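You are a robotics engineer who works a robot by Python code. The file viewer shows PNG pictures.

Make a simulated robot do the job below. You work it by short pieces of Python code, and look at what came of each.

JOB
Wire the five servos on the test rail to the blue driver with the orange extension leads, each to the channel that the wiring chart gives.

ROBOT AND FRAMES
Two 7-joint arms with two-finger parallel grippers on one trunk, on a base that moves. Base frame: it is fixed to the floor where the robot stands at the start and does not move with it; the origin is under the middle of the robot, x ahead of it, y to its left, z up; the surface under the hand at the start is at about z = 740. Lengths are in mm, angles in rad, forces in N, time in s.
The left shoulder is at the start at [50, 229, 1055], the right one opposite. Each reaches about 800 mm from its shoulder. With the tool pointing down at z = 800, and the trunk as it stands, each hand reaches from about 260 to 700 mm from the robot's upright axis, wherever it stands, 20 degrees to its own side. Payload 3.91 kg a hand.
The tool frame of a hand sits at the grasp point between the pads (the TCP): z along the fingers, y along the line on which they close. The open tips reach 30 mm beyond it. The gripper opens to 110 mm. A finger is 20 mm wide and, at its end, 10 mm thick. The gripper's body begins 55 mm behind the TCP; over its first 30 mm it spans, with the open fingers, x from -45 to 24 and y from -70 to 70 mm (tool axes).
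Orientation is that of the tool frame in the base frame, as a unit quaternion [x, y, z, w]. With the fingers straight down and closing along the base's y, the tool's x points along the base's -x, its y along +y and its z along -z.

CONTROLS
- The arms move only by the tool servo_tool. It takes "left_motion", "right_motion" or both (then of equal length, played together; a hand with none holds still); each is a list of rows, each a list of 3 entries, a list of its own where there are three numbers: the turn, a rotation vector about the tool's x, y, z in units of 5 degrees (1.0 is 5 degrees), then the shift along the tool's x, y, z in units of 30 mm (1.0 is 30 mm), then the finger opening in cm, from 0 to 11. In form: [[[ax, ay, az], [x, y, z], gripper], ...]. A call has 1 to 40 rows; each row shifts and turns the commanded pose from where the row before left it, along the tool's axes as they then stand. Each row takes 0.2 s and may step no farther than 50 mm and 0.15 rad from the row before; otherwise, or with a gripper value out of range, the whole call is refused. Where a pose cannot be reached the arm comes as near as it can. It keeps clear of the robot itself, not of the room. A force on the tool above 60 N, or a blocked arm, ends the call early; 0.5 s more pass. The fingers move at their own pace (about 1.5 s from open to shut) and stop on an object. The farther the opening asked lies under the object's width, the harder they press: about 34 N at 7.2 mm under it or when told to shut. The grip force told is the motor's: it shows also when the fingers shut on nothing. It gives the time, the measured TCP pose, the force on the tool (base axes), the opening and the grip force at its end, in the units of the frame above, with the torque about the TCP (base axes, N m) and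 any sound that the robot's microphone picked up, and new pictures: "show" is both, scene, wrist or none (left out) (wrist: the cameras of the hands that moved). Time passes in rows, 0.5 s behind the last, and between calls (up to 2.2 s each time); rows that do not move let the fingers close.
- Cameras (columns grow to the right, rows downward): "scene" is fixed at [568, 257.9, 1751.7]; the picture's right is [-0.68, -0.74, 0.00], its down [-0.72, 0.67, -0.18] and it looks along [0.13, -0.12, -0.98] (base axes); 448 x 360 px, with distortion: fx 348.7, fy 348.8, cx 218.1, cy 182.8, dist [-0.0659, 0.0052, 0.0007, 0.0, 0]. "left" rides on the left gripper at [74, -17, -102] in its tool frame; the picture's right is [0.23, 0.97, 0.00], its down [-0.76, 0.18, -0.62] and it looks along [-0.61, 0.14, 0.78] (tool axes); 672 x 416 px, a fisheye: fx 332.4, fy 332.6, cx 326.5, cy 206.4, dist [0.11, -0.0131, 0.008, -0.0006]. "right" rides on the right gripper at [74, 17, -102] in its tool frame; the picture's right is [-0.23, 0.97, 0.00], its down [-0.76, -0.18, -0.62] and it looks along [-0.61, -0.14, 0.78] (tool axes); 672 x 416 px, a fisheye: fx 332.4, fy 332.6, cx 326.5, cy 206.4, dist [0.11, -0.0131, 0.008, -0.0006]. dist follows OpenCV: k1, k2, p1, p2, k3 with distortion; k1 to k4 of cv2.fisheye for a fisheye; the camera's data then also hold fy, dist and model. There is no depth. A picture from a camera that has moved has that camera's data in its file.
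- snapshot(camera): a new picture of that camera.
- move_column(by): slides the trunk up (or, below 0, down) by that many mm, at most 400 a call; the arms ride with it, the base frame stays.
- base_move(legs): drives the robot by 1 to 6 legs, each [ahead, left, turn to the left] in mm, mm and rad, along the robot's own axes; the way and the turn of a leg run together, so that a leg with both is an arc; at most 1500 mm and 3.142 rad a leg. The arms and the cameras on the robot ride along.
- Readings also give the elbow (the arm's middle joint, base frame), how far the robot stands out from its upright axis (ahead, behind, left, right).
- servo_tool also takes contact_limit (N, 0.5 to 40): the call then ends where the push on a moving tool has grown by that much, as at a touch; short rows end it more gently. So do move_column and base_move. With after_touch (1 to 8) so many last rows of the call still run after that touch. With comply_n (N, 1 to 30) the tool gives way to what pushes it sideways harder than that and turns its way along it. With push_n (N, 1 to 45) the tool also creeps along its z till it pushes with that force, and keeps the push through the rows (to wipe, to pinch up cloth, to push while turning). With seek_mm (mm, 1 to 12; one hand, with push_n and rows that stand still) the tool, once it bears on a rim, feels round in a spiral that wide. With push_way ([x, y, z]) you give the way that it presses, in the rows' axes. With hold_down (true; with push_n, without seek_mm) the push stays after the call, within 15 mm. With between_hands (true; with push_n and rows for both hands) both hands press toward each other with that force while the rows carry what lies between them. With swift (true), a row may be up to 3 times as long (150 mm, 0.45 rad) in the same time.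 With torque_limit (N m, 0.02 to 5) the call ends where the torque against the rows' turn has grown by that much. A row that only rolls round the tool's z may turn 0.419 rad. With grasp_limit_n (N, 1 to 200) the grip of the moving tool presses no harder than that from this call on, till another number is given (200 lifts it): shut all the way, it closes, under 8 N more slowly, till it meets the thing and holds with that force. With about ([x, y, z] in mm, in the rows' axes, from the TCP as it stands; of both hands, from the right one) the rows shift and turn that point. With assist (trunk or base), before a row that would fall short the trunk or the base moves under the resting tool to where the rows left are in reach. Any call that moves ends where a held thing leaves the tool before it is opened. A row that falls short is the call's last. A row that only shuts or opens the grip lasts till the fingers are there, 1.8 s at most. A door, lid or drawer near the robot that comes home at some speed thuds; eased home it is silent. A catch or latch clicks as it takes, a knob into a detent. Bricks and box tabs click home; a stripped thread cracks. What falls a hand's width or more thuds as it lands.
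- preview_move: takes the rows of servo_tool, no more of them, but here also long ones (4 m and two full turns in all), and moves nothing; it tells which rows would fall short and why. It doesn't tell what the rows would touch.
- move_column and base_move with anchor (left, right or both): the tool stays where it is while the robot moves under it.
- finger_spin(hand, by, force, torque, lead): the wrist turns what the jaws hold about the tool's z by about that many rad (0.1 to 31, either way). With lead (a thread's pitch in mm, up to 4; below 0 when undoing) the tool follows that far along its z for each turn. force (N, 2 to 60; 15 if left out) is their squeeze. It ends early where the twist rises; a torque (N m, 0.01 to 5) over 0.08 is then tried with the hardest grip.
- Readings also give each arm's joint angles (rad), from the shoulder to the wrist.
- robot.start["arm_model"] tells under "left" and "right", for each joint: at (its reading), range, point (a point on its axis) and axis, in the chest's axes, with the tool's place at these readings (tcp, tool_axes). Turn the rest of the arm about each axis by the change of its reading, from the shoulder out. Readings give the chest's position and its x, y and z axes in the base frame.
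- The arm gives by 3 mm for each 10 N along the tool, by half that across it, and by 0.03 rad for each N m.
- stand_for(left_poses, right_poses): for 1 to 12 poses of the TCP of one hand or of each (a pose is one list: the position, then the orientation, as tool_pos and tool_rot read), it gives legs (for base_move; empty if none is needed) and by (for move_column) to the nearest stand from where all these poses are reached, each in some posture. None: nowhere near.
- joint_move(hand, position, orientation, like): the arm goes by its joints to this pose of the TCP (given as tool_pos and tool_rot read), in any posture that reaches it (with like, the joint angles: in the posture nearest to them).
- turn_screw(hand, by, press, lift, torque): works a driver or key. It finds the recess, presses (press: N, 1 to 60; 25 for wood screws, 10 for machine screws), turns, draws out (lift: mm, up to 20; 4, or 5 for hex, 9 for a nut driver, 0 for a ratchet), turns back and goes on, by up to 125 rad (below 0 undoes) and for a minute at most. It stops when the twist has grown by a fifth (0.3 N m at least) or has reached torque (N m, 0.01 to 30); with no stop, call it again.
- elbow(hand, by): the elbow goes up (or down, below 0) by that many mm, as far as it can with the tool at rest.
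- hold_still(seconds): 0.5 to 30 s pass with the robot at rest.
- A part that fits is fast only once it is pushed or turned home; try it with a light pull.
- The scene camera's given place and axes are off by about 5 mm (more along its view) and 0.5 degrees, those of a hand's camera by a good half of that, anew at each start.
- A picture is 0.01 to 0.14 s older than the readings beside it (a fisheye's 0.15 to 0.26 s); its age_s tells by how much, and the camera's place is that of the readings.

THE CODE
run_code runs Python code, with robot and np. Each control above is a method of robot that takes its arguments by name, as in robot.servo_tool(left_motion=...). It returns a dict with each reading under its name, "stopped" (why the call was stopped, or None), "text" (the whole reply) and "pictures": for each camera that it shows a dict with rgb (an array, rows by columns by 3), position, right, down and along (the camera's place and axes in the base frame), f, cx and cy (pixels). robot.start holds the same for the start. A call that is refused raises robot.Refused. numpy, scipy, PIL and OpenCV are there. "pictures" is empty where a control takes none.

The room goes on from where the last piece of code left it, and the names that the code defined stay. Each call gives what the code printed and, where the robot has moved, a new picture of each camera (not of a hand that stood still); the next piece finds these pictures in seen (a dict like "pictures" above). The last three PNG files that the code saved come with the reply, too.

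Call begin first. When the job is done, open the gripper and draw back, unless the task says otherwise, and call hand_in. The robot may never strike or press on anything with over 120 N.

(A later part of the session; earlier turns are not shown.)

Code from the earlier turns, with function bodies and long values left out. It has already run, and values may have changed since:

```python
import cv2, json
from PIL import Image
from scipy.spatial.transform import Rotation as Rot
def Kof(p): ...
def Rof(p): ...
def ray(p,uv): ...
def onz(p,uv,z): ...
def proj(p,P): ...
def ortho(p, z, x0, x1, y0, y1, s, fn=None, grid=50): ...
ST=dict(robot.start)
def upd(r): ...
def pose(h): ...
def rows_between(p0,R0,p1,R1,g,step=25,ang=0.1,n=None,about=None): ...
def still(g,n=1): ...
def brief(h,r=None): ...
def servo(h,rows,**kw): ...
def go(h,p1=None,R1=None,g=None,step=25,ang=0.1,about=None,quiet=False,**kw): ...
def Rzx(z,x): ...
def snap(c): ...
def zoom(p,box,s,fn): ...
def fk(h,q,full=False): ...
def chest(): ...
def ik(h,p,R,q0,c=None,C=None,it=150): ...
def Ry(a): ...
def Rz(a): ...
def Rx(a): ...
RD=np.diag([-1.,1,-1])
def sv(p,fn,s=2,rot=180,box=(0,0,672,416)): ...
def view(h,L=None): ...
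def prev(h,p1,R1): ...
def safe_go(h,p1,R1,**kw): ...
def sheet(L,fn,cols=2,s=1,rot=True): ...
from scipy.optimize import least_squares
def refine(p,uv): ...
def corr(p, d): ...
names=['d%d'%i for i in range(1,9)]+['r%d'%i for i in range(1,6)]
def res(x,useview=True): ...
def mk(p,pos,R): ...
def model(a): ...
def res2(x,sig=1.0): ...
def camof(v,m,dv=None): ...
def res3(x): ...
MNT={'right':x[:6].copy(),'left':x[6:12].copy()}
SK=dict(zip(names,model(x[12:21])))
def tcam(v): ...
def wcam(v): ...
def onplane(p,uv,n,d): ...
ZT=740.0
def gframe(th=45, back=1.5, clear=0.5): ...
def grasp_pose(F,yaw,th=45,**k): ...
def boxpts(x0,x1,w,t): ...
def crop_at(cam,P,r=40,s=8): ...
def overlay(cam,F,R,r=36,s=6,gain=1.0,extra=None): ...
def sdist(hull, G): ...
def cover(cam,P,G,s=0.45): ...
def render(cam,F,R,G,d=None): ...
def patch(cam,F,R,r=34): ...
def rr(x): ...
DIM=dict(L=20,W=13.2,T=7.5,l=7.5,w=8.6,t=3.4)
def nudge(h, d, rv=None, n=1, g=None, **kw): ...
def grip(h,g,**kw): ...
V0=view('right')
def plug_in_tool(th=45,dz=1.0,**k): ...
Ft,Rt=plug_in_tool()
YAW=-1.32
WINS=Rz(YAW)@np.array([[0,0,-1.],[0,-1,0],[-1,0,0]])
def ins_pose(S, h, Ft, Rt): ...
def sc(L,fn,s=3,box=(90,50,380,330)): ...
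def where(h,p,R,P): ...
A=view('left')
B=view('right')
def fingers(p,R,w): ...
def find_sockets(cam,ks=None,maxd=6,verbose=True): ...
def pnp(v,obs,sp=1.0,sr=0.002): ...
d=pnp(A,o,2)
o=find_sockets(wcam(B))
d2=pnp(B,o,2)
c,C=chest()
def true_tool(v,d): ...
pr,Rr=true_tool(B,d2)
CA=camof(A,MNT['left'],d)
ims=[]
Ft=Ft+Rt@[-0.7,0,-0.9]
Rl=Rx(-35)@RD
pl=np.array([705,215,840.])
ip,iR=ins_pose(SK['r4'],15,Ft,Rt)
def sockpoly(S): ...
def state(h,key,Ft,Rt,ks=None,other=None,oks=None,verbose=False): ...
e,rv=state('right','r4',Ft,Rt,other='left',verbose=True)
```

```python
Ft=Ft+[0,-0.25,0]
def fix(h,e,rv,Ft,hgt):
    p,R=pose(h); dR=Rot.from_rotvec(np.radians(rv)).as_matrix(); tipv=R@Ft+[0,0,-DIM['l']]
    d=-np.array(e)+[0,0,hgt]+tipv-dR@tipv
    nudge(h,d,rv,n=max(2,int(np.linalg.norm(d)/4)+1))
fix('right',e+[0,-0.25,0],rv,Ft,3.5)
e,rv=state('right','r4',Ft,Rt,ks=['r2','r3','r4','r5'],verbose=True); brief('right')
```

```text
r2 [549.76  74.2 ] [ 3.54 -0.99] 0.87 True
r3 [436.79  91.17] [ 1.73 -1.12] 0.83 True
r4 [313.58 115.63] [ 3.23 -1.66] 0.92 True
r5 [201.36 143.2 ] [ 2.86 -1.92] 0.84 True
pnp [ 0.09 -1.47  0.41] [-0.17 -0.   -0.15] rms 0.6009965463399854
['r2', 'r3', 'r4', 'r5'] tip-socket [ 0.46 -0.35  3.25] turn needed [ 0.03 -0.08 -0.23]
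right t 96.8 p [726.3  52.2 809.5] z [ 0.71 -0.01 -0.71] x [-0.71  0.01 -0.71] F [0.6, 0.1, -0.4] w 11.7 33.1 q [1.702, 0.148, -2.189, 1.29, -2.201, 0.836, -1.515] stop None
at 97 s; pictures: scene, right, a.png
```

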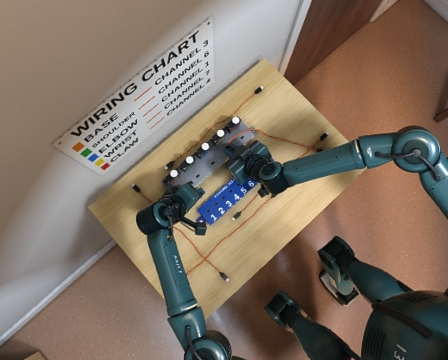

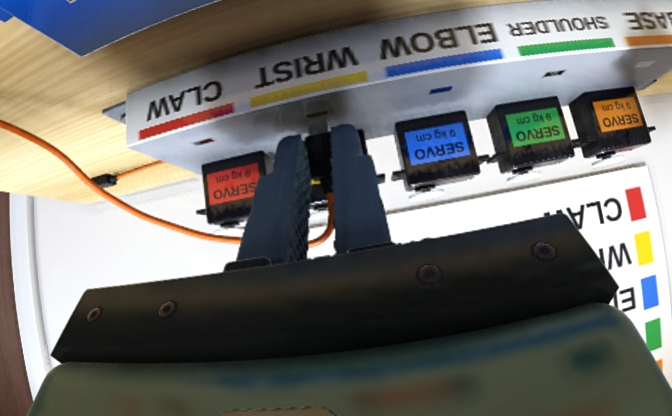

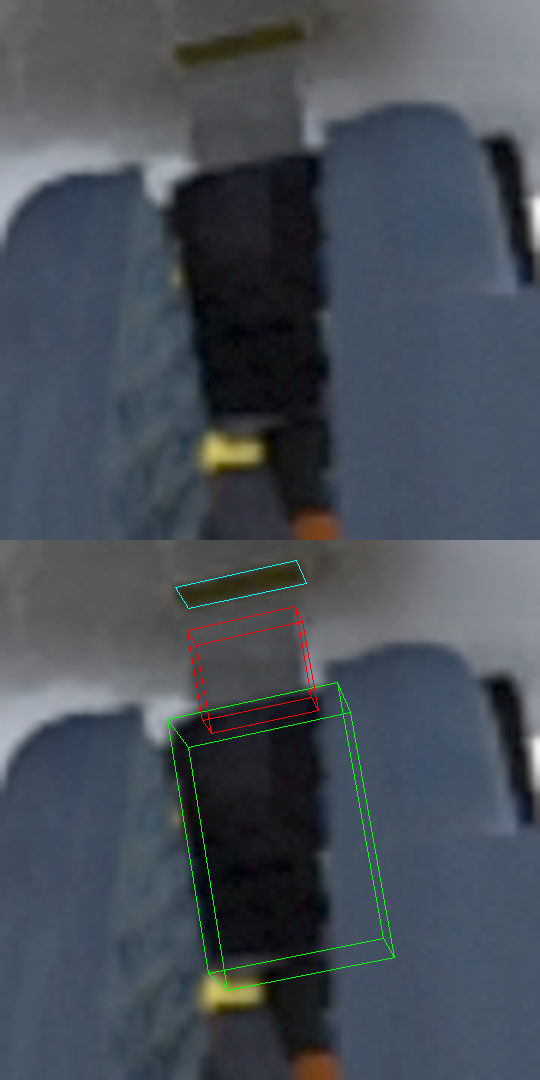

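```python
Ft=Ft+[0,-0.25,0]
nudge('right',[-0.4,0.55,0],n=1)
brief('right'); p0,_=pose('right')
r=nudge('right',[0,0,-11],n=16,contact_limit=4); print(r['text'][:330]); brief('right'); print(pose('right')[0]-p0)
e,rv=state('right','r4',Ft,Rt,ks=['r2','r3','r5'],verbose=True); brief('right')
```

```text
right t 97.0 p [726.3  52.2 809.5] z [ 0.71 -0.01 -0.71] x [-0.71  0.01 -0.71] F [0.0, -0.2, -1.1] w 11.7 33.9 q [1.702, 0.148, -2.189, 1.29, -2.201, 0.836, -1.515] stop None
STOPPED stopped in row 5 (right hand): the force on the tool changed by as much as was asked; the commanded pose now lies on the row's line, as far along as the tool got
time_s: 98.5
left_tool_pos: [705.2, 214.1, 841.9]
left_tool_rot: [-0.002, 0.955, -0.298, 0.0]
left_force: [0.1, 0.1, -0.2]
left_torque: [-0.01, 0.0, -0.02]
left_grip_width: 5.0
left_finger_force: 0.0
left_joint angles: [1.422, 0.374, -1.463, 0.784, -1.133, 1.293, -2.829]
left_elbow: [424.6, 422.9, 1017.1]
right_tool_pos: [726.6,
right t 98.5 p [726.6  53.  806.9] z [ 0.71 -0.01 -0.71] x [-0.71  0.01 -0.71] F [-1.0, 0.3, 0.4] w 11.7 33.4 q [1.696, 0.143, -2.19, 1.288, -2.204, 0.836, -1.511] stop stopped in row 5 (right hand): the force on the tool changed by as much as was asked; the commanded pose now lies on the row's line, as far along as the tool got
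[ 0.3  0.8 -2.6]
r2 [549.96  78.7 ] [ 1.88 -0.68] 0.85 True
r3 [436.49  96.  ] [ 2.24 -1.17] 0.92 True
r5 [199.84 148.07] [ 3.3 -2.1] 0.81 True
pnp [-0.78 -1.34  0.8 ] [-0.15  0.   -0.07] rms 0.12928649392869299
['r2', 'r3', 'r5'] tip-socket [-0.    0.38  1.14] turn needed [-0.05 -0.08 -0.46]
right t 99.0 p [726.7  52.9 807. ] z [ 0.71 -0.01 -0.71] x [-0.71  0.01 -0.71] F [-0.7, 0.0, -0.3] w 11.7 33.8 q [1.696, 0.145, -2.189, 1.286, -2.201, 0.834, -1.515] stop None
at 99 s; pictures: scene, a.png
```

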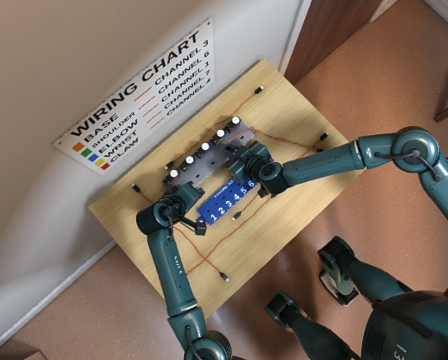

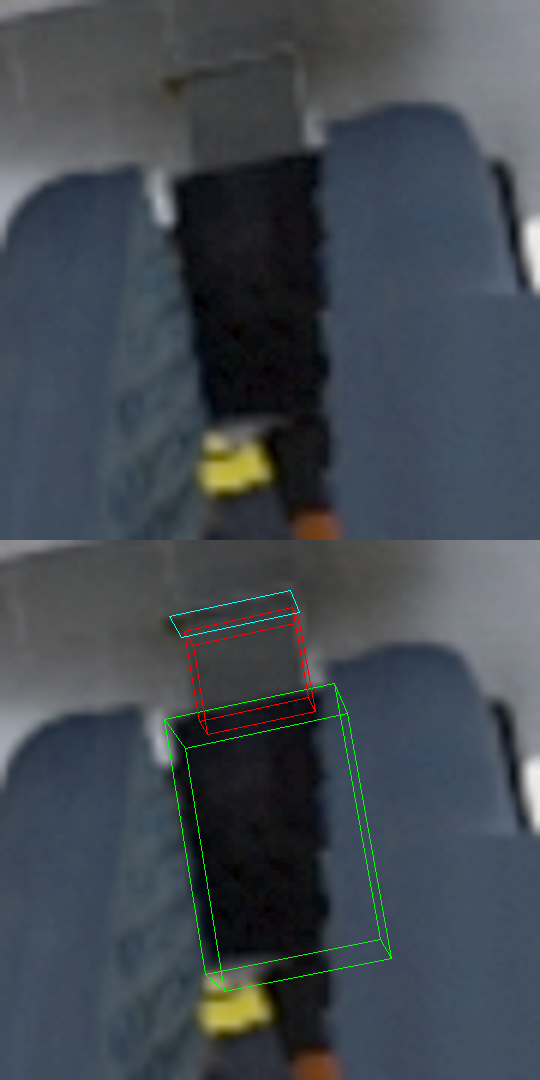

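```python
def tipzoom(h,Ft,Rt,r=26,s=12,v=None):
    v=v or view(h); c=proj(tcam(v),Ft+Rt@[3,0,0])[0]; u,w=int(c[0])-r,int(c[1])-r
    a=v['rgb'][w:w+2*r,u:u+2*r].astype(float); a=np.clip(a/np.percentile(a,97),0,1)**0.7*255
    return np.array(Image.fromarray(a.astype('uint8')).resize((2*r*s,2*r*s),Image.BICUBIC).rotate(180-12.5*(1 if h=='right' else -1),Image.BICUBIC))
z0=tipzoom('right',Ft,Rt)
nudge('right',[0,0,0.7]); nudge('right',[0,-0.8,0]); z1=tipzoom('right',Ft,Rt)
sheet([z0,z1],'a.png'); brief('right')
```

```text
right t 101.3 p [727.   52.8 807.8] z [ 0.71 -0.01 -0.7 ] x [-0.7   0.01 -0.71] F [-0.1, 0.4, 0.2] w 11.7 33.9 q [1.696, 0.147, -2.19, 1.288, -2.204, 0.834, -1.513] stop None
at 101 s; pictures: scene, a.png
```

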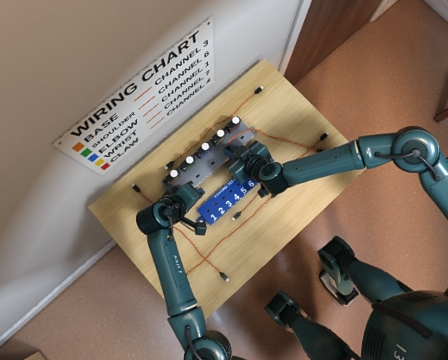

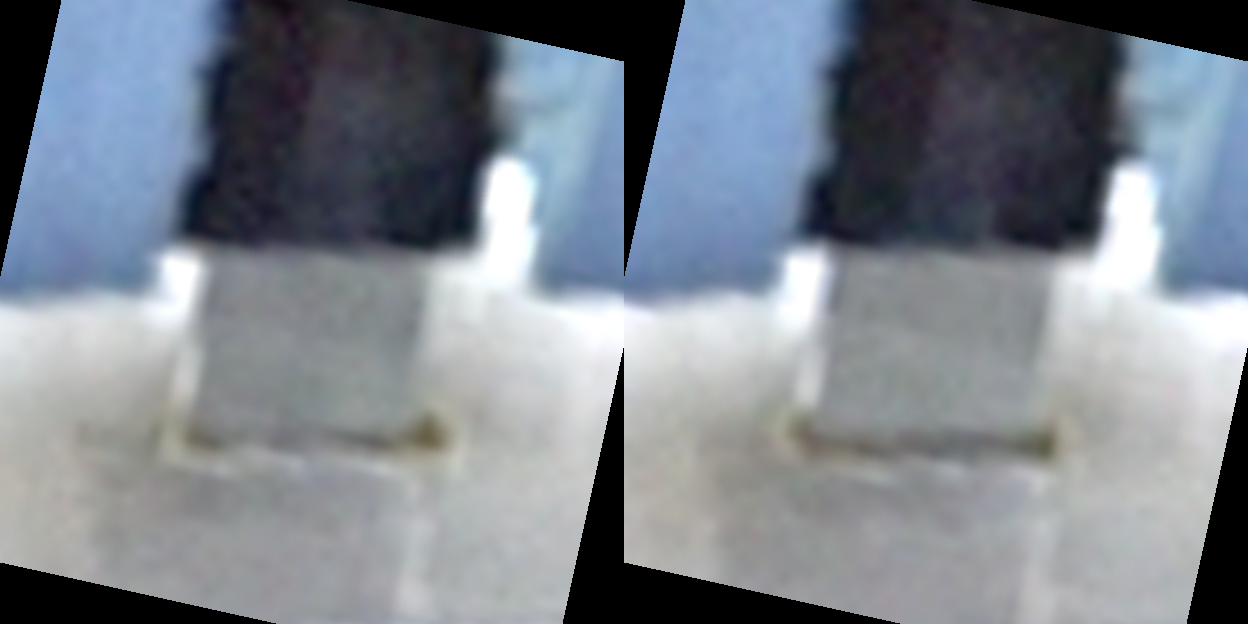

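```python
p0,_=pose('right')
r=nudge('right',[0,0,-9],n=14,contact_limit=5); brief('right'); print(pose('right')[0]-p0)
z1=tipzoom('right',Ft,Rt); sheet([z1],'a.png',cols=1); brief('right')
```

```text
STOPPED stopped in row 9 (right hand): the force on the tool changed by as much as was asked; the commanded pose now lies on the row's line, as far along as the tool got
right t 103.6 p [726.   50.9 803.9] z [ 0.71 -0.01 -0.7 ] x [-0.7   0.01 -0.71] F [0.6, -0.1, 1.2] w 11.7 33.8 q [1.691, 0.145, -2.192, 1.286, -2.217, 0.836, -1.501] stop stopped in row 9 (right hand): the force on the tool changed by as much as was asked; the commanded pose now lies on the row's line, as far along as the tool got
[-1.  -1.9 -3.9]
right t 104.1 p [726.   50.9 803.9] z [ 0.71 -0.01 -0.7 ] x [-0.7   0.01 -0.71] F [0.5, -0.6, -0.2] w 11.7 34.1 q [1.691, 0.145, -2.192, 1.286, -2.217, 0.836, -1.501] stop None
at 104 s; pictures: scene, right, a.png
```

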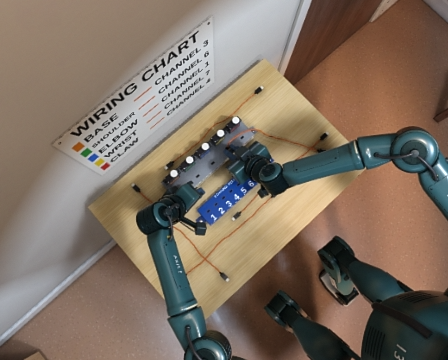

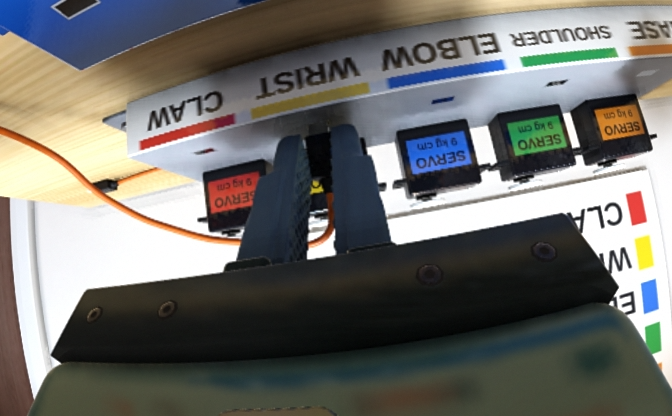

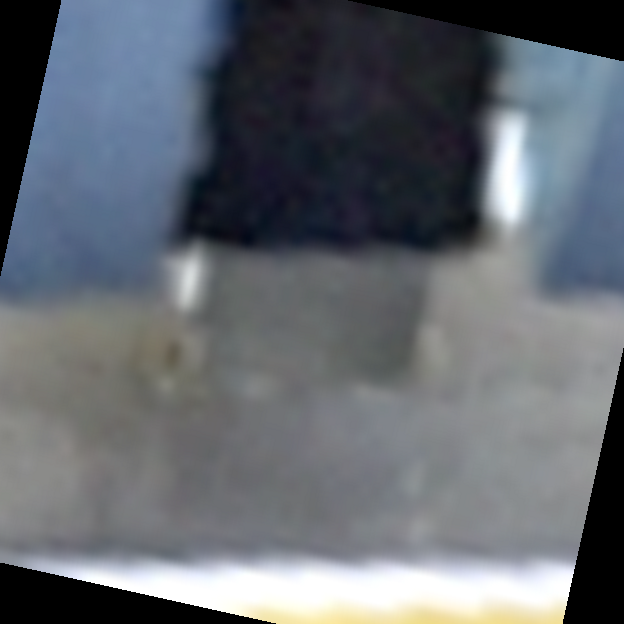

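```python
def txt(r,h):
    print('\n'.join(l for l in r['text'].split('\n') if not any(l.startswith(k) for k in('left_','right_','trunk','robot x','stands','chest','time_s','left joints','right joints'))))
p0,_=pose('right')
r=servo('right',still(0,10),push_n=14,push_way=Rt[:,0].tolist()); txt(r,'right'); brief('right'); print(pose('right')[0]-p0)
z1=tipzoom('right',Ft,Rt); sheet([z1],'b.png',cols=1); brief('right')
e,rv=state('right','r4',Ft,Rt,ks=['r2','r3','r5'],verbose=True)
```

```text
heard: snap
right t 106.3 p [725.2  51.5 799. ] z [ 0.72 -0.01 -0.69] x [-0.69  0.01 -0.72] F [-3.8, -1.1, 14.1] w 11.7 33.9 q [1.67, 0.138, -2.197, 1.279, -2.257, 0.834, -1.471] stop None
[-0.8  0.6 -4.9]
right t 106.8 p [725.2  51.5 799. ] z [ 0.72 -0.01 -0.69] x [-0.69  0.01 -0.72] F [-3.0, -1.4, 12.9] w 11.7 34.3 q [1.672, 0.138, -2.197, 1.279, -2.257, 0.834, -1.471] stop None
r2 [557.55  92.95] [-2.75  2.37] 0.48 False
r3 [443.72 110.86] [1.34 1.37] 0.88 True
r5 [205.07 161.77] [1.77 0.59] 0.69 True
pnp [-0.64 -0.58 -0.44] [-0.08  0.01  0.02] rms 0.0357037021650359
['r3', 'r5'] tip-socket [-0.58 -0.4  -7.56] turn needed [ 0.02  1.15 -0.25]
at 107 s; pictures: scene, right, b.png, a.png
```

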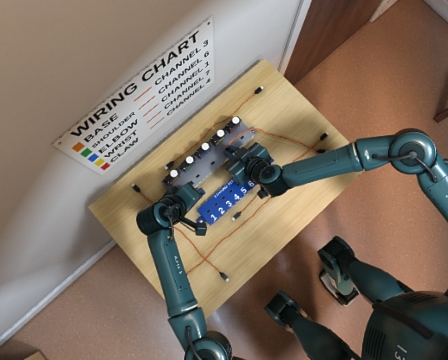

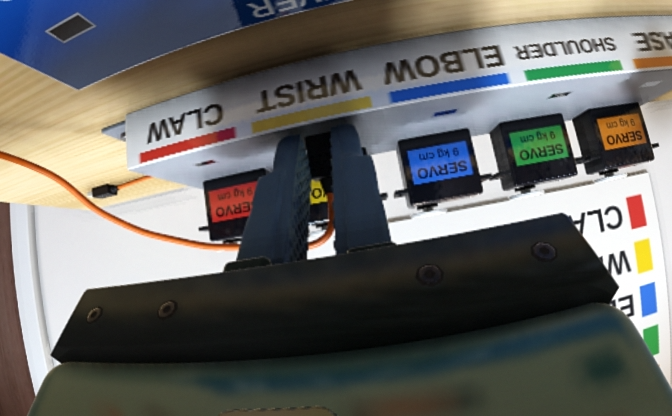

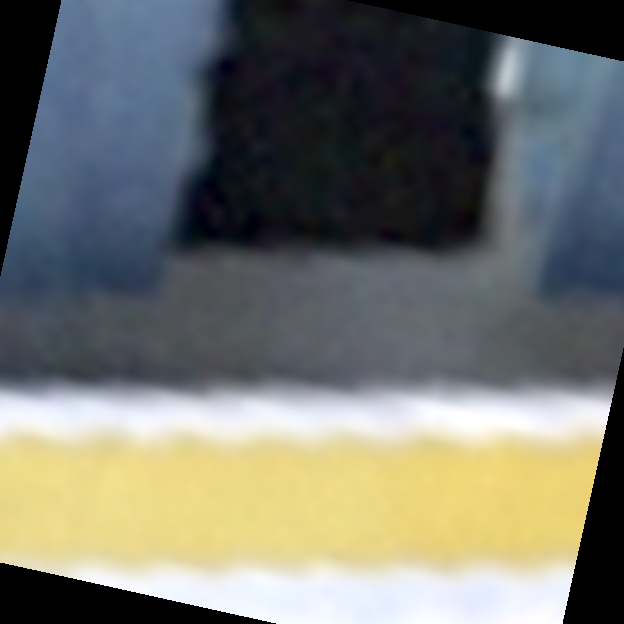

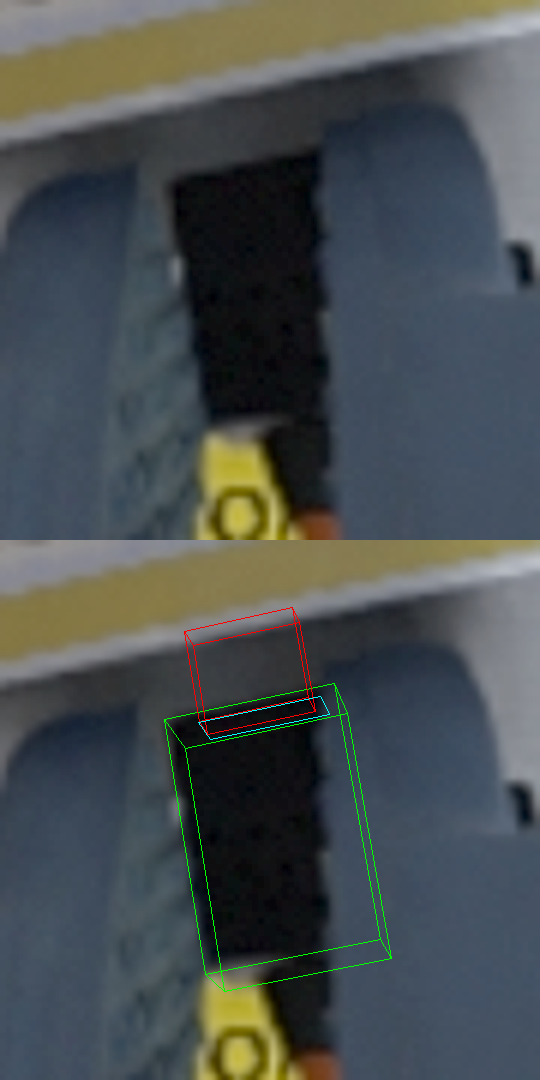

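```python
def force(h,s=0.6):
    r=upd(robot.hold_still(seconds=s)); return np.array(r[h+'_force'])
for i in range(8):
    F=force('right'); print(F,pose('right')[0])
    if F[2]<-1.5: break
    nudge('right',[0,0,1.0 if F[2]>3 else 0.5])
z1=tipzoom('right',Ft,Rt)
nudge('right',[0,0,-0.6])
grip('right',2.6); print(force('right'))
p,R=pose('right'); go('right',p-R[:,2]*45,R,step=8)
B=view('right'); A=view('left'); sheet([z1],'b.png',cols=1); sv(B,'a.png',2)
```

```text
[-4.8 -2.4 13.2] [725.2  51.5 799. ]
[-3.3 -1.9 11.5] [725.1  51.6 798.9]
[-3.  -1.4 10.8] [725.2  51.6 798.9]
[-2.9 -1.2 10.5] [725.2  51.6 798.9]
[-2.3 -1.1  7.8] [725.3  51.5 799. ]
[-2.2 -2.   7.6] [725.3  51.6 799. ]
[-1.7 -1.4  5.5] [725.3  51.6 799.1]
[-1.7 -1.   4. ] [725.4  51.6 799.1]
[-0.7  0.1  0.1]
right t 119.9 p [693.5  52.2 829.6] z [ 0.71 -0.01 -0.7 ] x [-0.7   0.01 -0.71] F [-0.2, -0.9, -0.1] w 25.8 0.1 q [1.768, 0.199, -2.175, 1.478, -2.246, 0.929, -1.421] stop None
   err [-1.39 -1.03 -0.22] [ 0.11 -0.    0.04]
at 121 s; pictures: scene, right, b.png, a.png
```

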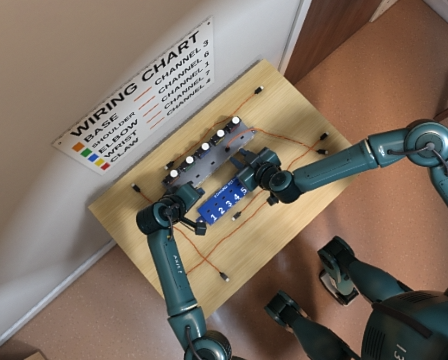

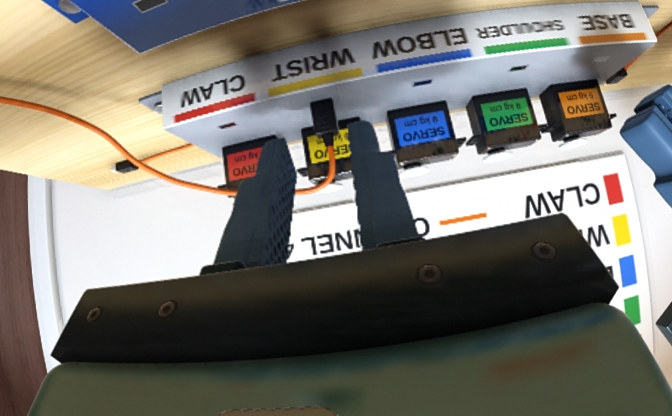

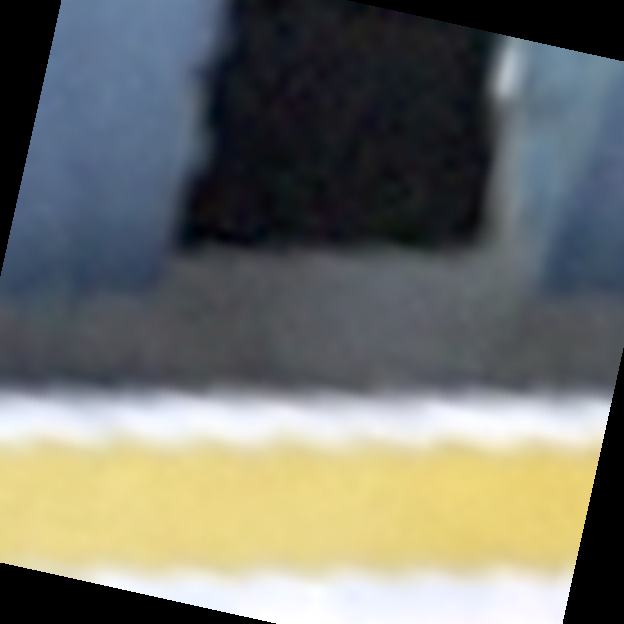

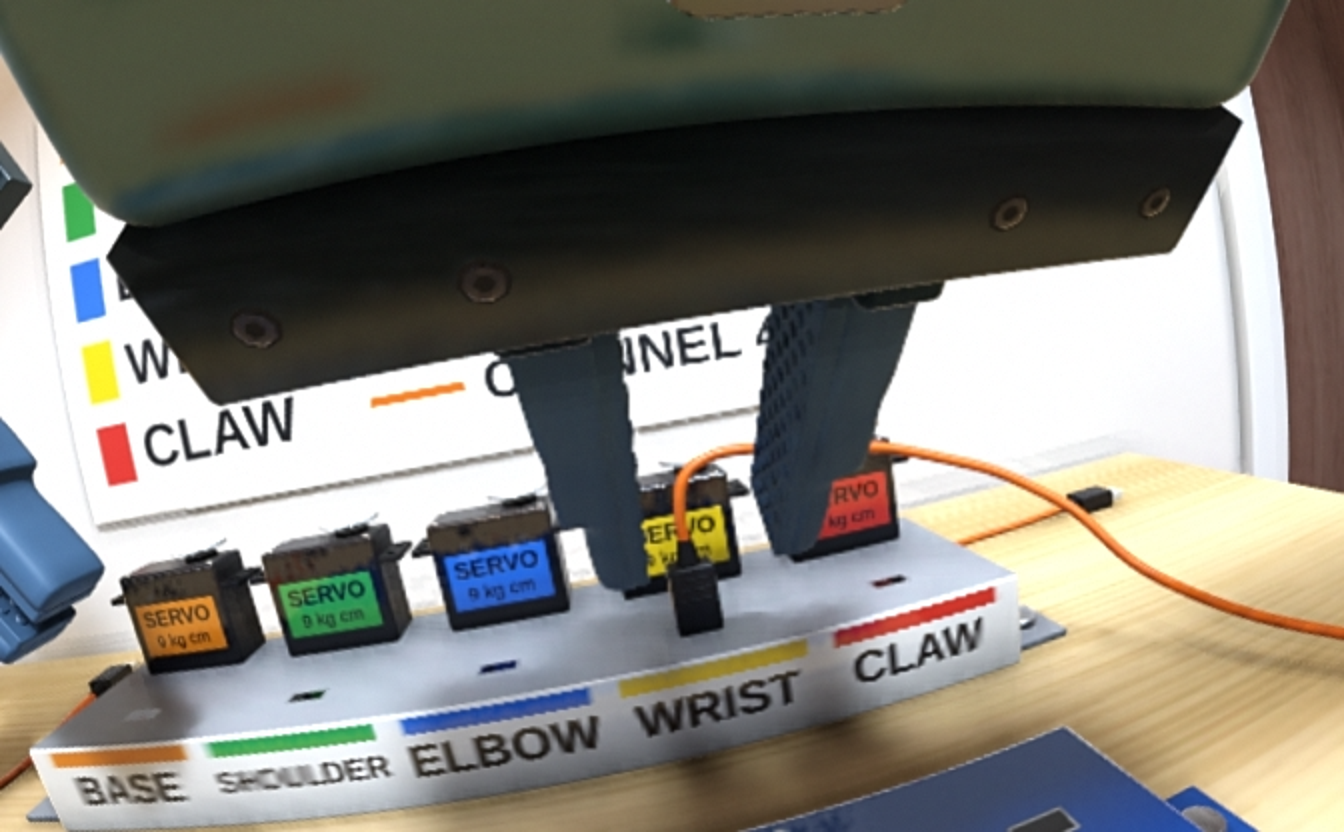

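```python
p,R=pose('right'); go('right',p+[-50,0,70],R,step=15)
safe_go('left',[560,400,960],RD)
safe_go('right',[600,-90,900],RD)
B=view('right')
C=snap('scene'); ortho(wcam(B),744,430,930,-300,200,2,'b.png'); sc([C],'a.png',4)
```

```text
right t 122.5 p [645.5  52.9 898.7] z [ 0.71 -0.01 -0.7 ] x [-0.7   0.01 -0.71] F [-0.1, -0.4, 0.9] w 25.8 0.1 q [1.943, 0.283, -2.11, 1.74, -2.155, 1.07, -1.398] stop None
   err [ 2.   0.6 -0.5] [ 0.11 -0.    0.04]
left t 125.2 p [561.2 400.6 959.5] z [ 0.01 -0.   -1.  ] x [-1.   -0.   -0.01] F [0.1, -0.3, -0.8] w 5.0 0.1 q [1.836, 0.962, -1.646, 1.637, -1.41, 1.696, -2.459] stop None
   err [ 1.2  0.6 -0.5] [-0.11 -0.34  0.23]
right t 127.3 p [599.2 -91.3 900.2] z [-0.  0. -1.] x [-1. -0.  0.] F [0.5, 0.3, -0.8] w 25.8 0.1 q [1.927, 0.6, -2.016, 1.496, -1.251, 1.365, -2.347] stop None
   err [-0.8 -1.3  0.2] [0.23 0.23 0.23]
at 128 s; pictures: scene, right, left, b.png, a.png
```

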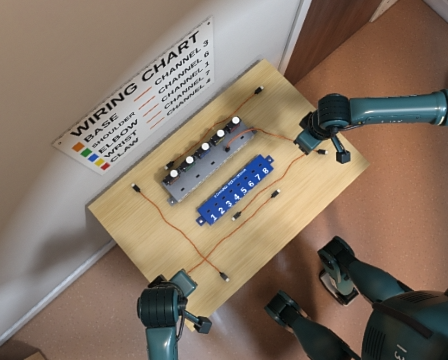

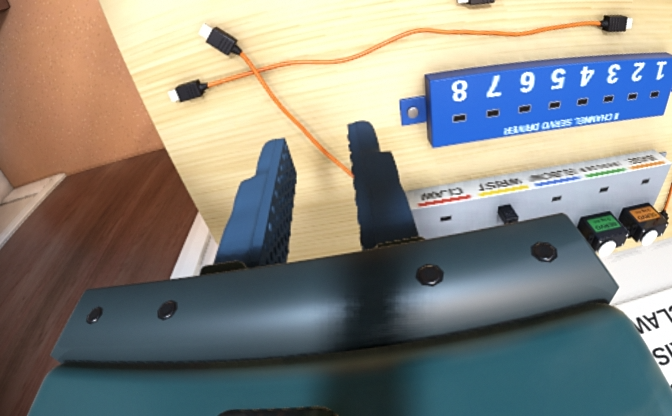

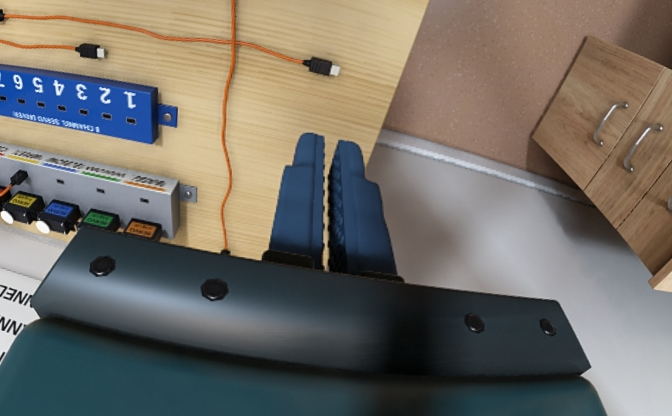

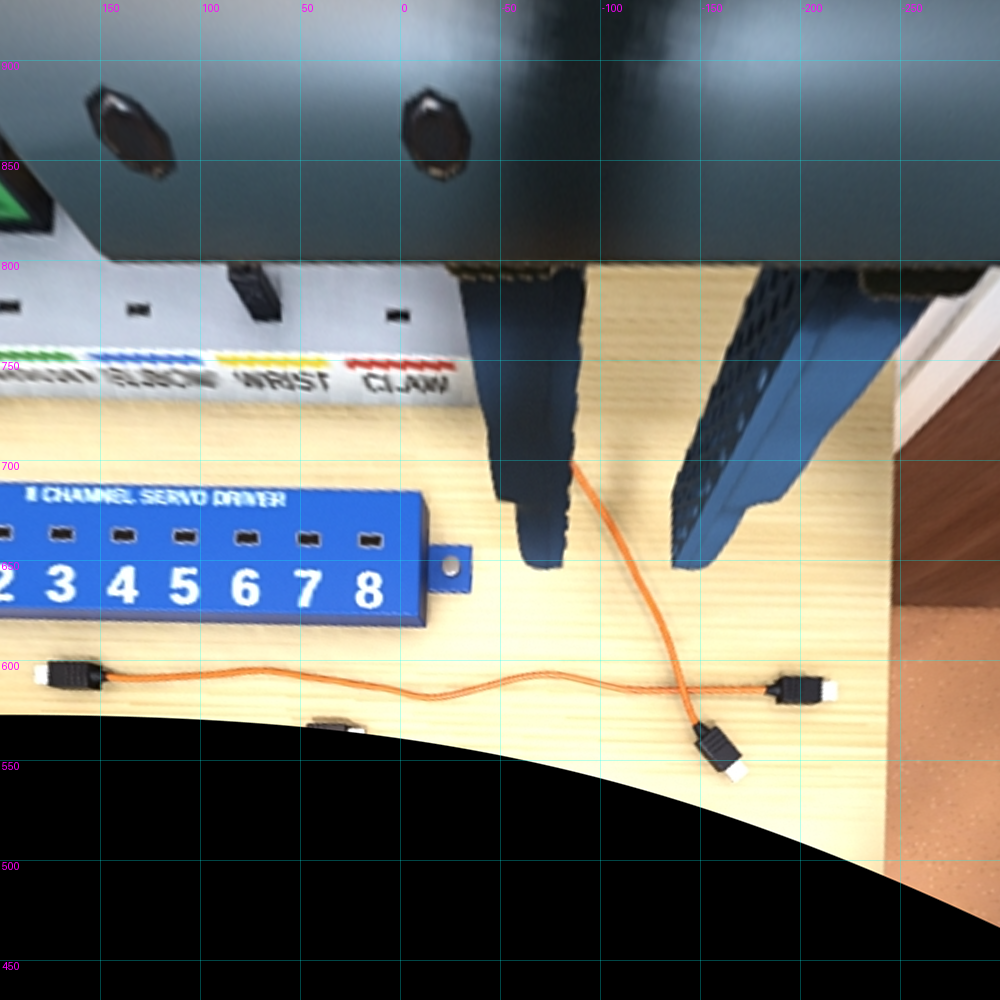

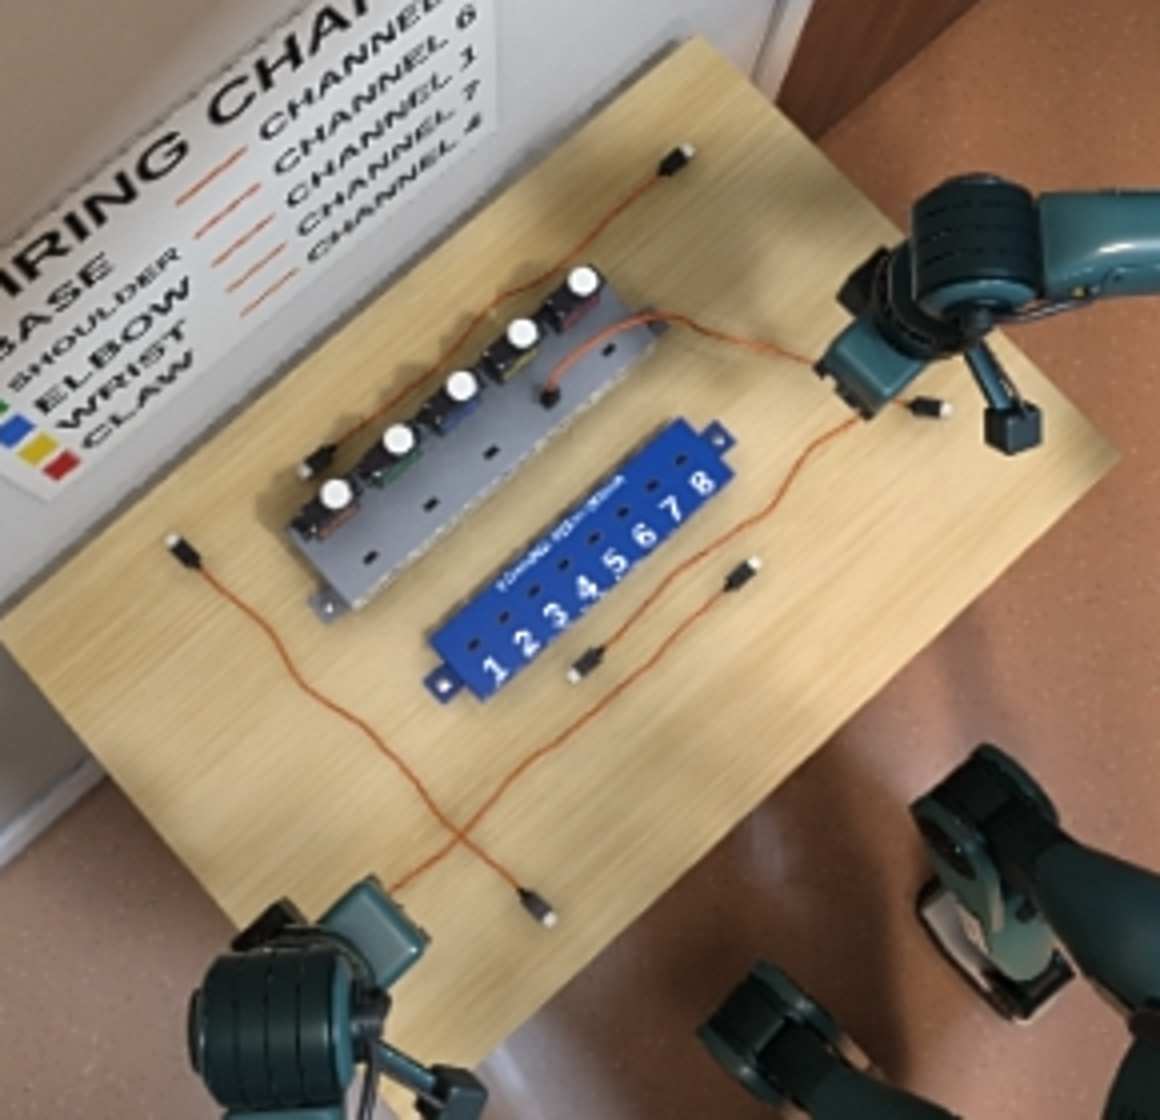

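```python
Q0={'left':[1.6,0.6,-1.5,1.4,-1.5,1.5,-2.0],'right':[1.7,0.5,-1.8,1.4,-1.4,1.4,-2.0]}
def best_ik(h,p,R,c):
    best=None
    for j7 in(-2.2,-0.5,1.2):
        for j3 in(-1.1,-1.9):
            q0=np.array(Q0[h]);q0[6]=j7;q0[2]=j3
            q,e,m=ik(h,p,R,q0,np.array(c,float),np.eye(3),it=60)
            if e<2e-3 and(best is None or m>best[1]): best=(q,m)
    return best
def scan(F,yaw,th=45,bys=(100,),zs=(950,1060,1170,1260),hs=('left','right'),bx=79):
    p,R=grasp_pose(F,yaw,th)
    for h in hs:
        for by in bys:
            for z in zs:
                b=best_ik(h,p,R,[bx,by,z])
                if b: print('  ',h,by,z,np.round(b[0],2),round(b[1],2))
print('L1 free');scan([548,-165],-130,bys=(100,-80))
print('L4 near');scan([478,306],180,bys=(100,))
print('L4 far');scan([865,322],0,bys=(100,))
print('L5 right');scan([832,-172],-90,bys=(100,-80,-200))
```

```text
L1 free
   left -80 950 [ 1.48  0.13 -1.56  0.96 -0.86  1.43 -1.51] 0.53
   left -80 1060 [ 1.3   0.05 -1.61  0.79 -0.93  1.37 -1.7 ] 0.46
   right 100 950 [ 1.83  0.28 -2.25  1.15 -1.2   1.93  2.94] 0.06
   right 100 1060 [ 1.57  0.23 -2.22  1.   -1.34  1.81  2.95] 0.05
   right 100 1170 [ 1.27  0.08 -2.21  0.59 -1.44  1.7   2.82] 0.18
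   right -80 950 [ 1.75 -0.28 -2.43  0.64 -0.84  2.01  2.94] 0.0
   right -80 1060 [ 1.37 -0.36 -2.26  0.25 -1.24  2.    2.84] 0.01
L4 near
   left 100 950 [ 1.63  0.56 -1.83  1.26 -0.94  1.98 -2.4 ] 0.03
   left 100 1060 [ 1.43  0.49 -1.88  1.13 -1.06  1.83 -2.53] 0.18
   left 100 1170 [ 1.22  0.33 -1.91  0.79 -1.14  1.73 -2.72] 0.28
L4 far
   left 100 950 [ 1.57  0.39 -1.78  0.84 -1.89  0.73  0.67] 0.79
   left 100 1060 [ 1.25  0.29 -1.41  0.62 -2.2   0.64  0.56] 0.59
L5 right
at 128 s; pictures: none, as the robot has not moved
```

```python
DFIT=dict(L=20.4,W=13.7,T=6.5,l=7.2,w=8.5,t=3.8); ZP=744.1
def fit_plug(cam,F,yaw,z=None,search=True):
    z=ZP if z is None else z
    G,dk,wh,ok=patch(cam,[F[0],F[1],z],Rz(yaw),r=40)
    def rr(q):
        a,b=render(cam,[q[0],q[1],z],Rz(q[2]),G,DFIT); return np.r_[(a-dk)*ok,0.6*(b-wh)*ok]
    starts=[[F[0],F[1],yaw]]
    if search: starts+=[[F[0]+a,F[1]+b,yaw] for a in(-4,4) for b in(-4,4)]
    best=min((least_squares(lambda d,s=s:rr(np.array(s)+d),np.zeros(3),x_scale=[1,1,4],max_nfev=25) for s in starts[:1]),key=lambda r:r.cost); q=np.array(starts[0])+best.x; c=best.cost
    for s in starts[1:]:
        r=least_squares(lambda d:rr(np.array(s)+d),np.zeros(3),x_scale=[1,1,4],max_nfev=25)
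        if r.cost<c-1: q=np.array(s)+r.x;c=r.cost
    return q,c
def in_tool_from_touch(v,q_guess):
    # at the touch the lower finger corner is on the table: use that for the height
    p,R=v['tool']; dz=ZT-(p+R@[-10,0,30])[2]; v2=dict(v); v2['tool']=(p+[0,0,dz],R)
    q,c=fit_plug(wcam(v2),q_guess[:2],q_guess[2],search=False)
    F=np.array([q[0],q[1],ZP]); return R.T@(F-v2['tool'][0]),q,c
f,q,c=in_tool_from_touch(V0,[499.7,202,89]); print(f,q,c,'vs',Ft,'diff in plug axes',Rt.T@(Ft-f))
def hover(h,F,yaw,th=45,up=40,g=2.8,**k):
    gp,gR=grasp_pose(F,yaw,th,back=2.5)
    if safe_go(h,gp+[0,0,up],gR,g=g,**k) is None: return None
    v=view(h); q,c=fit_plug(wcam(v),F,yaw); print('plug',q,c)
    sheet([overlay(wcam(v),[q[0],q[1],ZP],Rz(q[2]),r=45,s=5)],'a.png',cols=1); return q
safe_go('right',[560,60,920],Rz(-80)@RD)
q=hover('right',[594,171.5],90)
```

```text
[ 3.53 -1.49 37.76] [499.49 201.56  88.51] 534.0629989345498 vs [ 3.11 -0.5  38.02] diff in plug axes [-0.11 -0.99 -0.49]
right t 131.1 p [560.9  60.8 919.4] z [-0. -0. -1.] x [-0.16  0.99 -0.  ] F [0.3, 0.3, -0.6] w 25.8 0.1 q [2.051, 0.229, -2.066, 1.489, -1.051, 1.281, -0.675] stop None
   err [ 0.9  0.8 -0.6] [-0.26  0.22 -0.59]
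right t 133.4 p [594.4 139.  808.5] z [-0.    0.71 -0.7 ] x [-0.01  0.7   0.71] F [-0.6, 0.9, -0.4] w 27.7 0.1 q [1.487, 0.382, -1.81, 1.37, -0.949, 0.695, -0.956] stop None
   err [ 0.4  -1.72 -0.28] [ 0.26 -0.22  0.52]
plug [594.42 171.18  92.06] 168.6099872204008
at 134 s; pictures: scene, right, a.png
```

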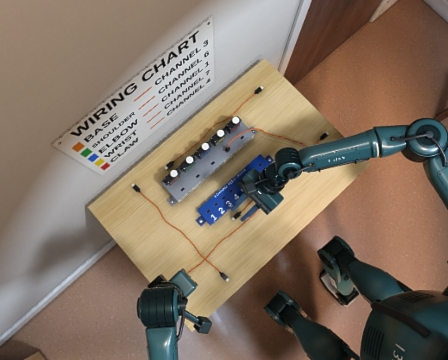

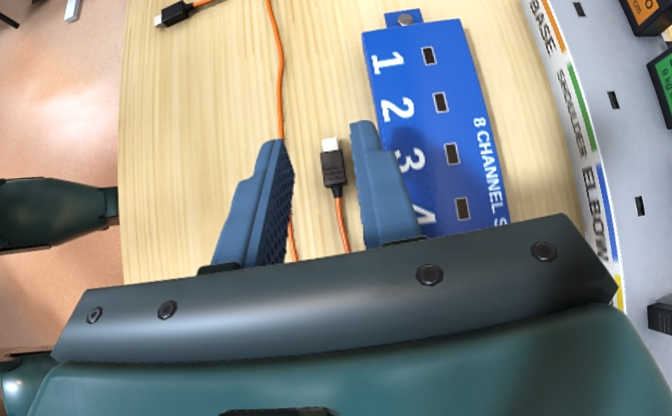

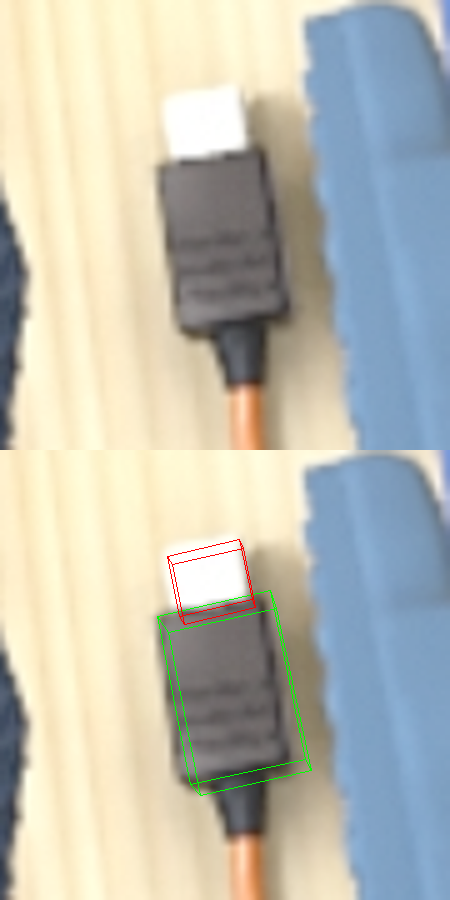

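```python
def patch(cam,F,R,r=34):
    c=proj(cam,np.array(F)+R@[-8,0,0])[0]; u,v=np.meshgrid(np.arange(int(c[0])-r,int(c[0])+r),np.arange(int(c[1])-r,int(c[1])+r))
    ok=(u>=0)&(u<672)&(v>=0)&(v<416); u=u[ok];v=v[ok]; I=cam['rgb'][v,u].astype(float)
    blue=(I[:,2]>I[:,0]+25); bg=np.percentile(I[~blue,0],65)
    sat=(I[:,0]-I[:,2])/np.maximum(I[:,0],1); sb=np.median(sat[~blue])
    dark=np.maximum(np.clip((0.72*bg-I[:,0])/(0.15*bg),0,1)*np.clip((1.15*sb-sat)/(0.5*sb),0,1),np.clip((0.36*bg-I[:,0])/(0.1*bg),0,1))
    white=np.clip((0.75*sb-sat)/(0.5*sb),0,1)*np.clip((I[:,0]-0.65*bg)/(0.15*bg),0,1)
    return np.c_[u,v].astype(float),dark,white,~blue
DFIT=dict(L=20.0,W=13.0,T=7.0,l=7.5,w=8.5,t=3.4)
f,q0,c=in_tool_from_touch(V0,[499.7,202,89]); print(f,q0,c,'diff in plug axes',Rt.T@(Ft-f))
v=view('right'); q,c=fit_plug(wcam(v),q[:2],90,search=False); print(q,c)
def land(h,q,th=45,g=2.6,up=9):
    gp,gR=grasp_pose(q[:2],q[2],th,back=2.5)
    go(h,gp+[0,0,up],gR,g=g,step=10,quiet=True)
    v=view(h); q,c=fit_plug(wcam(v),q[:2],q[2],search=False); print('plug',q,c)
    gp,gR=grasp_pose(q[:2],q[2],th,back=2.5)
    go(h,gp+[0,0,4],gR,step=3,quiet=True,contact_limit=4)
    r=nudge(h,[0,0,-8],n=11,contact_limit=2.5)
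    v=view(h); p,R=v['tool']; print('corner z',(p+R@[-10,0,30])[2],'F',ST[h+'_force'])
    f,q,c=in_tool_from_touch(v,q); Rt=R.T@Rz(q[2]); print('plug',q,c,'in tool',f,'yaw err',np.degrees(np.arcsin(Rt[1,0])))
    sheet([overlay(tcam(v),f,Rt,r=45,s=5)],'a.png',cols=1)
    return f,q,v
f,q,V0b=land('right',q,g=2.2)
```

```text
[ 3.66 -1.91 37.88] [499.07 201.75  88.71] 264.081978627628 diff in plug axes [-0.29 -1.41 -0.49]
[593.86 171.5   89.75] 62.03349322269202
plug [593.26 172.93  89.25] 439.9458027421904
STOPPED stopped in row 9 (right hand): the force on the tool changed by as much as was asked; the commanded pose now lies on the row's line, as far along as the tool got
corner z 739.553374230058 F [0.3, 0.1, 0.5]
plug [593.59 172.02  88.38] 590.8441972899817 in tool [ 4.83  0.14 38.92] yaw err 0.5194237922061402
at 140 s; pictures: scene, right, a.png
```

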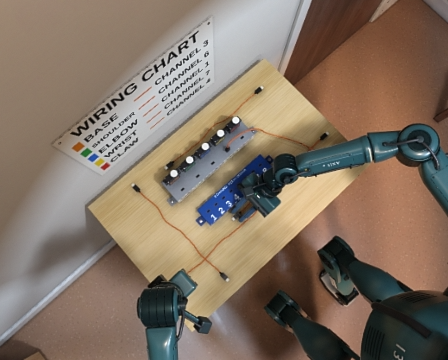

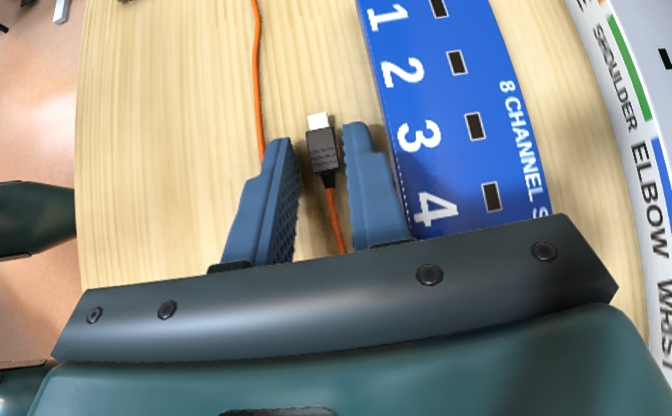

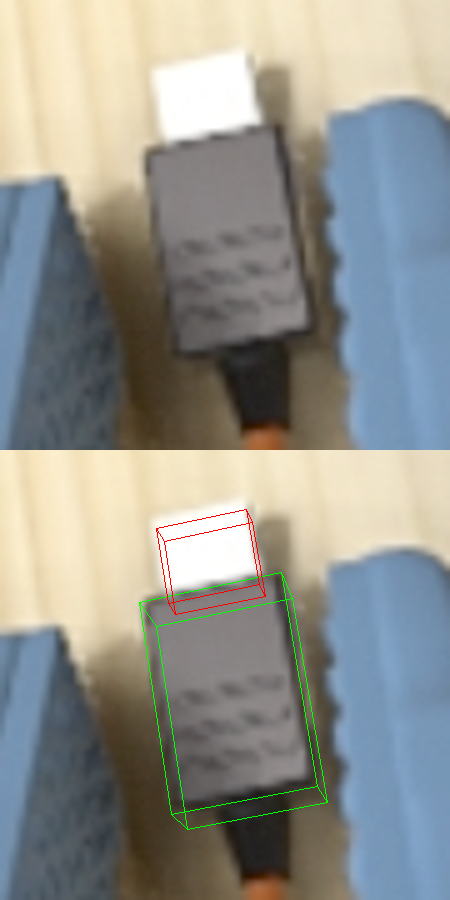

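```python
YOFF={'right':-0.3,'left':0.0}
def close_on(h,f,v):
    p,R=v['tool']; nn=R.T@[0,0,1.]; nn[1]=0; nn/=np.linalg.norm(nn); s=np.array([0,1.,0]); pp=np.cross(s,nn)
    if pp[2]<0: s=-s; pp=-pp
    Rt=np.c_[pp,s,nn]; Ft=f+Rt@[0.2,0,-0.5]; Ft[1]=YOFF[h]
    nudge(h,[0,0,0.5]); grip(h,0); servo(h,still(0,3)); brief(h)
    v1=view(h); sheet([overlay(tcam(v1),Ft,Rt,r=45,s=5)],'b.png',cols=1)
    return Ft,Rt
Ft1,Rt1=Ft,Rt
Ft,Rt=close_on('right',f,V0b); print(Ft,Rt,Rt1)
p,R=pose('right')
go('right',p+[0,-5,35],R,step=8,quiet=True)
go('right',[590,70,860],R,step=15,quiet=True)
ip,iR=ins_pose(SK['r5'],25,Ft,Rt)
safe_go('right',[630,10,870],iR,step=15,ang=0.08)
safe_go('right',ip+[-45,0,5],iR,step=10)
B=view('right'); sv(B,'a.png',2)
```

```text
right t 141.8 p [592.1 141.4 769.5] z [ 0.01  0.7  -0.71] x [0.01 0.71 0.7 ] F [0.3, -0.2, -0.5] w 11.8 33.9 q [1.422, 0.354, -1.845, 1.328, -0.962, 0.63, -0.977] stop None
[ 4.62 -0.3  39.42] [[ 0.71 -0.    0.7 ]
 [-0.   -1.    0.  ]
 [ 0.7  -0.   -0.71]] [[ 0.71  0.    0.71]
 [ 0.   -1.    0.  ]
 [ 0.71  0.   -0.71]]
right t 151.1 p [631.8  10.4 868.4] z [ 0.71 -0.02 -0.7 ] x [-0.7   0.02 -0.71] F [-0.4, 0.3, -0.4] w 11.8 34.1 q [1.983, 0.36, -2.248, 1.852, -2.244, 0.99, -1.29] stop None
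   err [ 1.8  0.4 -1.6] [ 0.06  0.08 -0.02]
right t 152.9 p [680.9  -6.9 832.5] z [ 0.71 -0.01 -0.7 ] x [-0.7   0.02 -0.71] F [0.1, -0.4, -0.8] w 11.8 33.8 q [1.834, 0.368, -2.232, 1.646, -2.3, 0.894, -1.398] stop None
   err [1.42 0.44 1.43] [0.17 0.07 0.02]
at 153 s; pictures: scene, right, b.png, a.png
```

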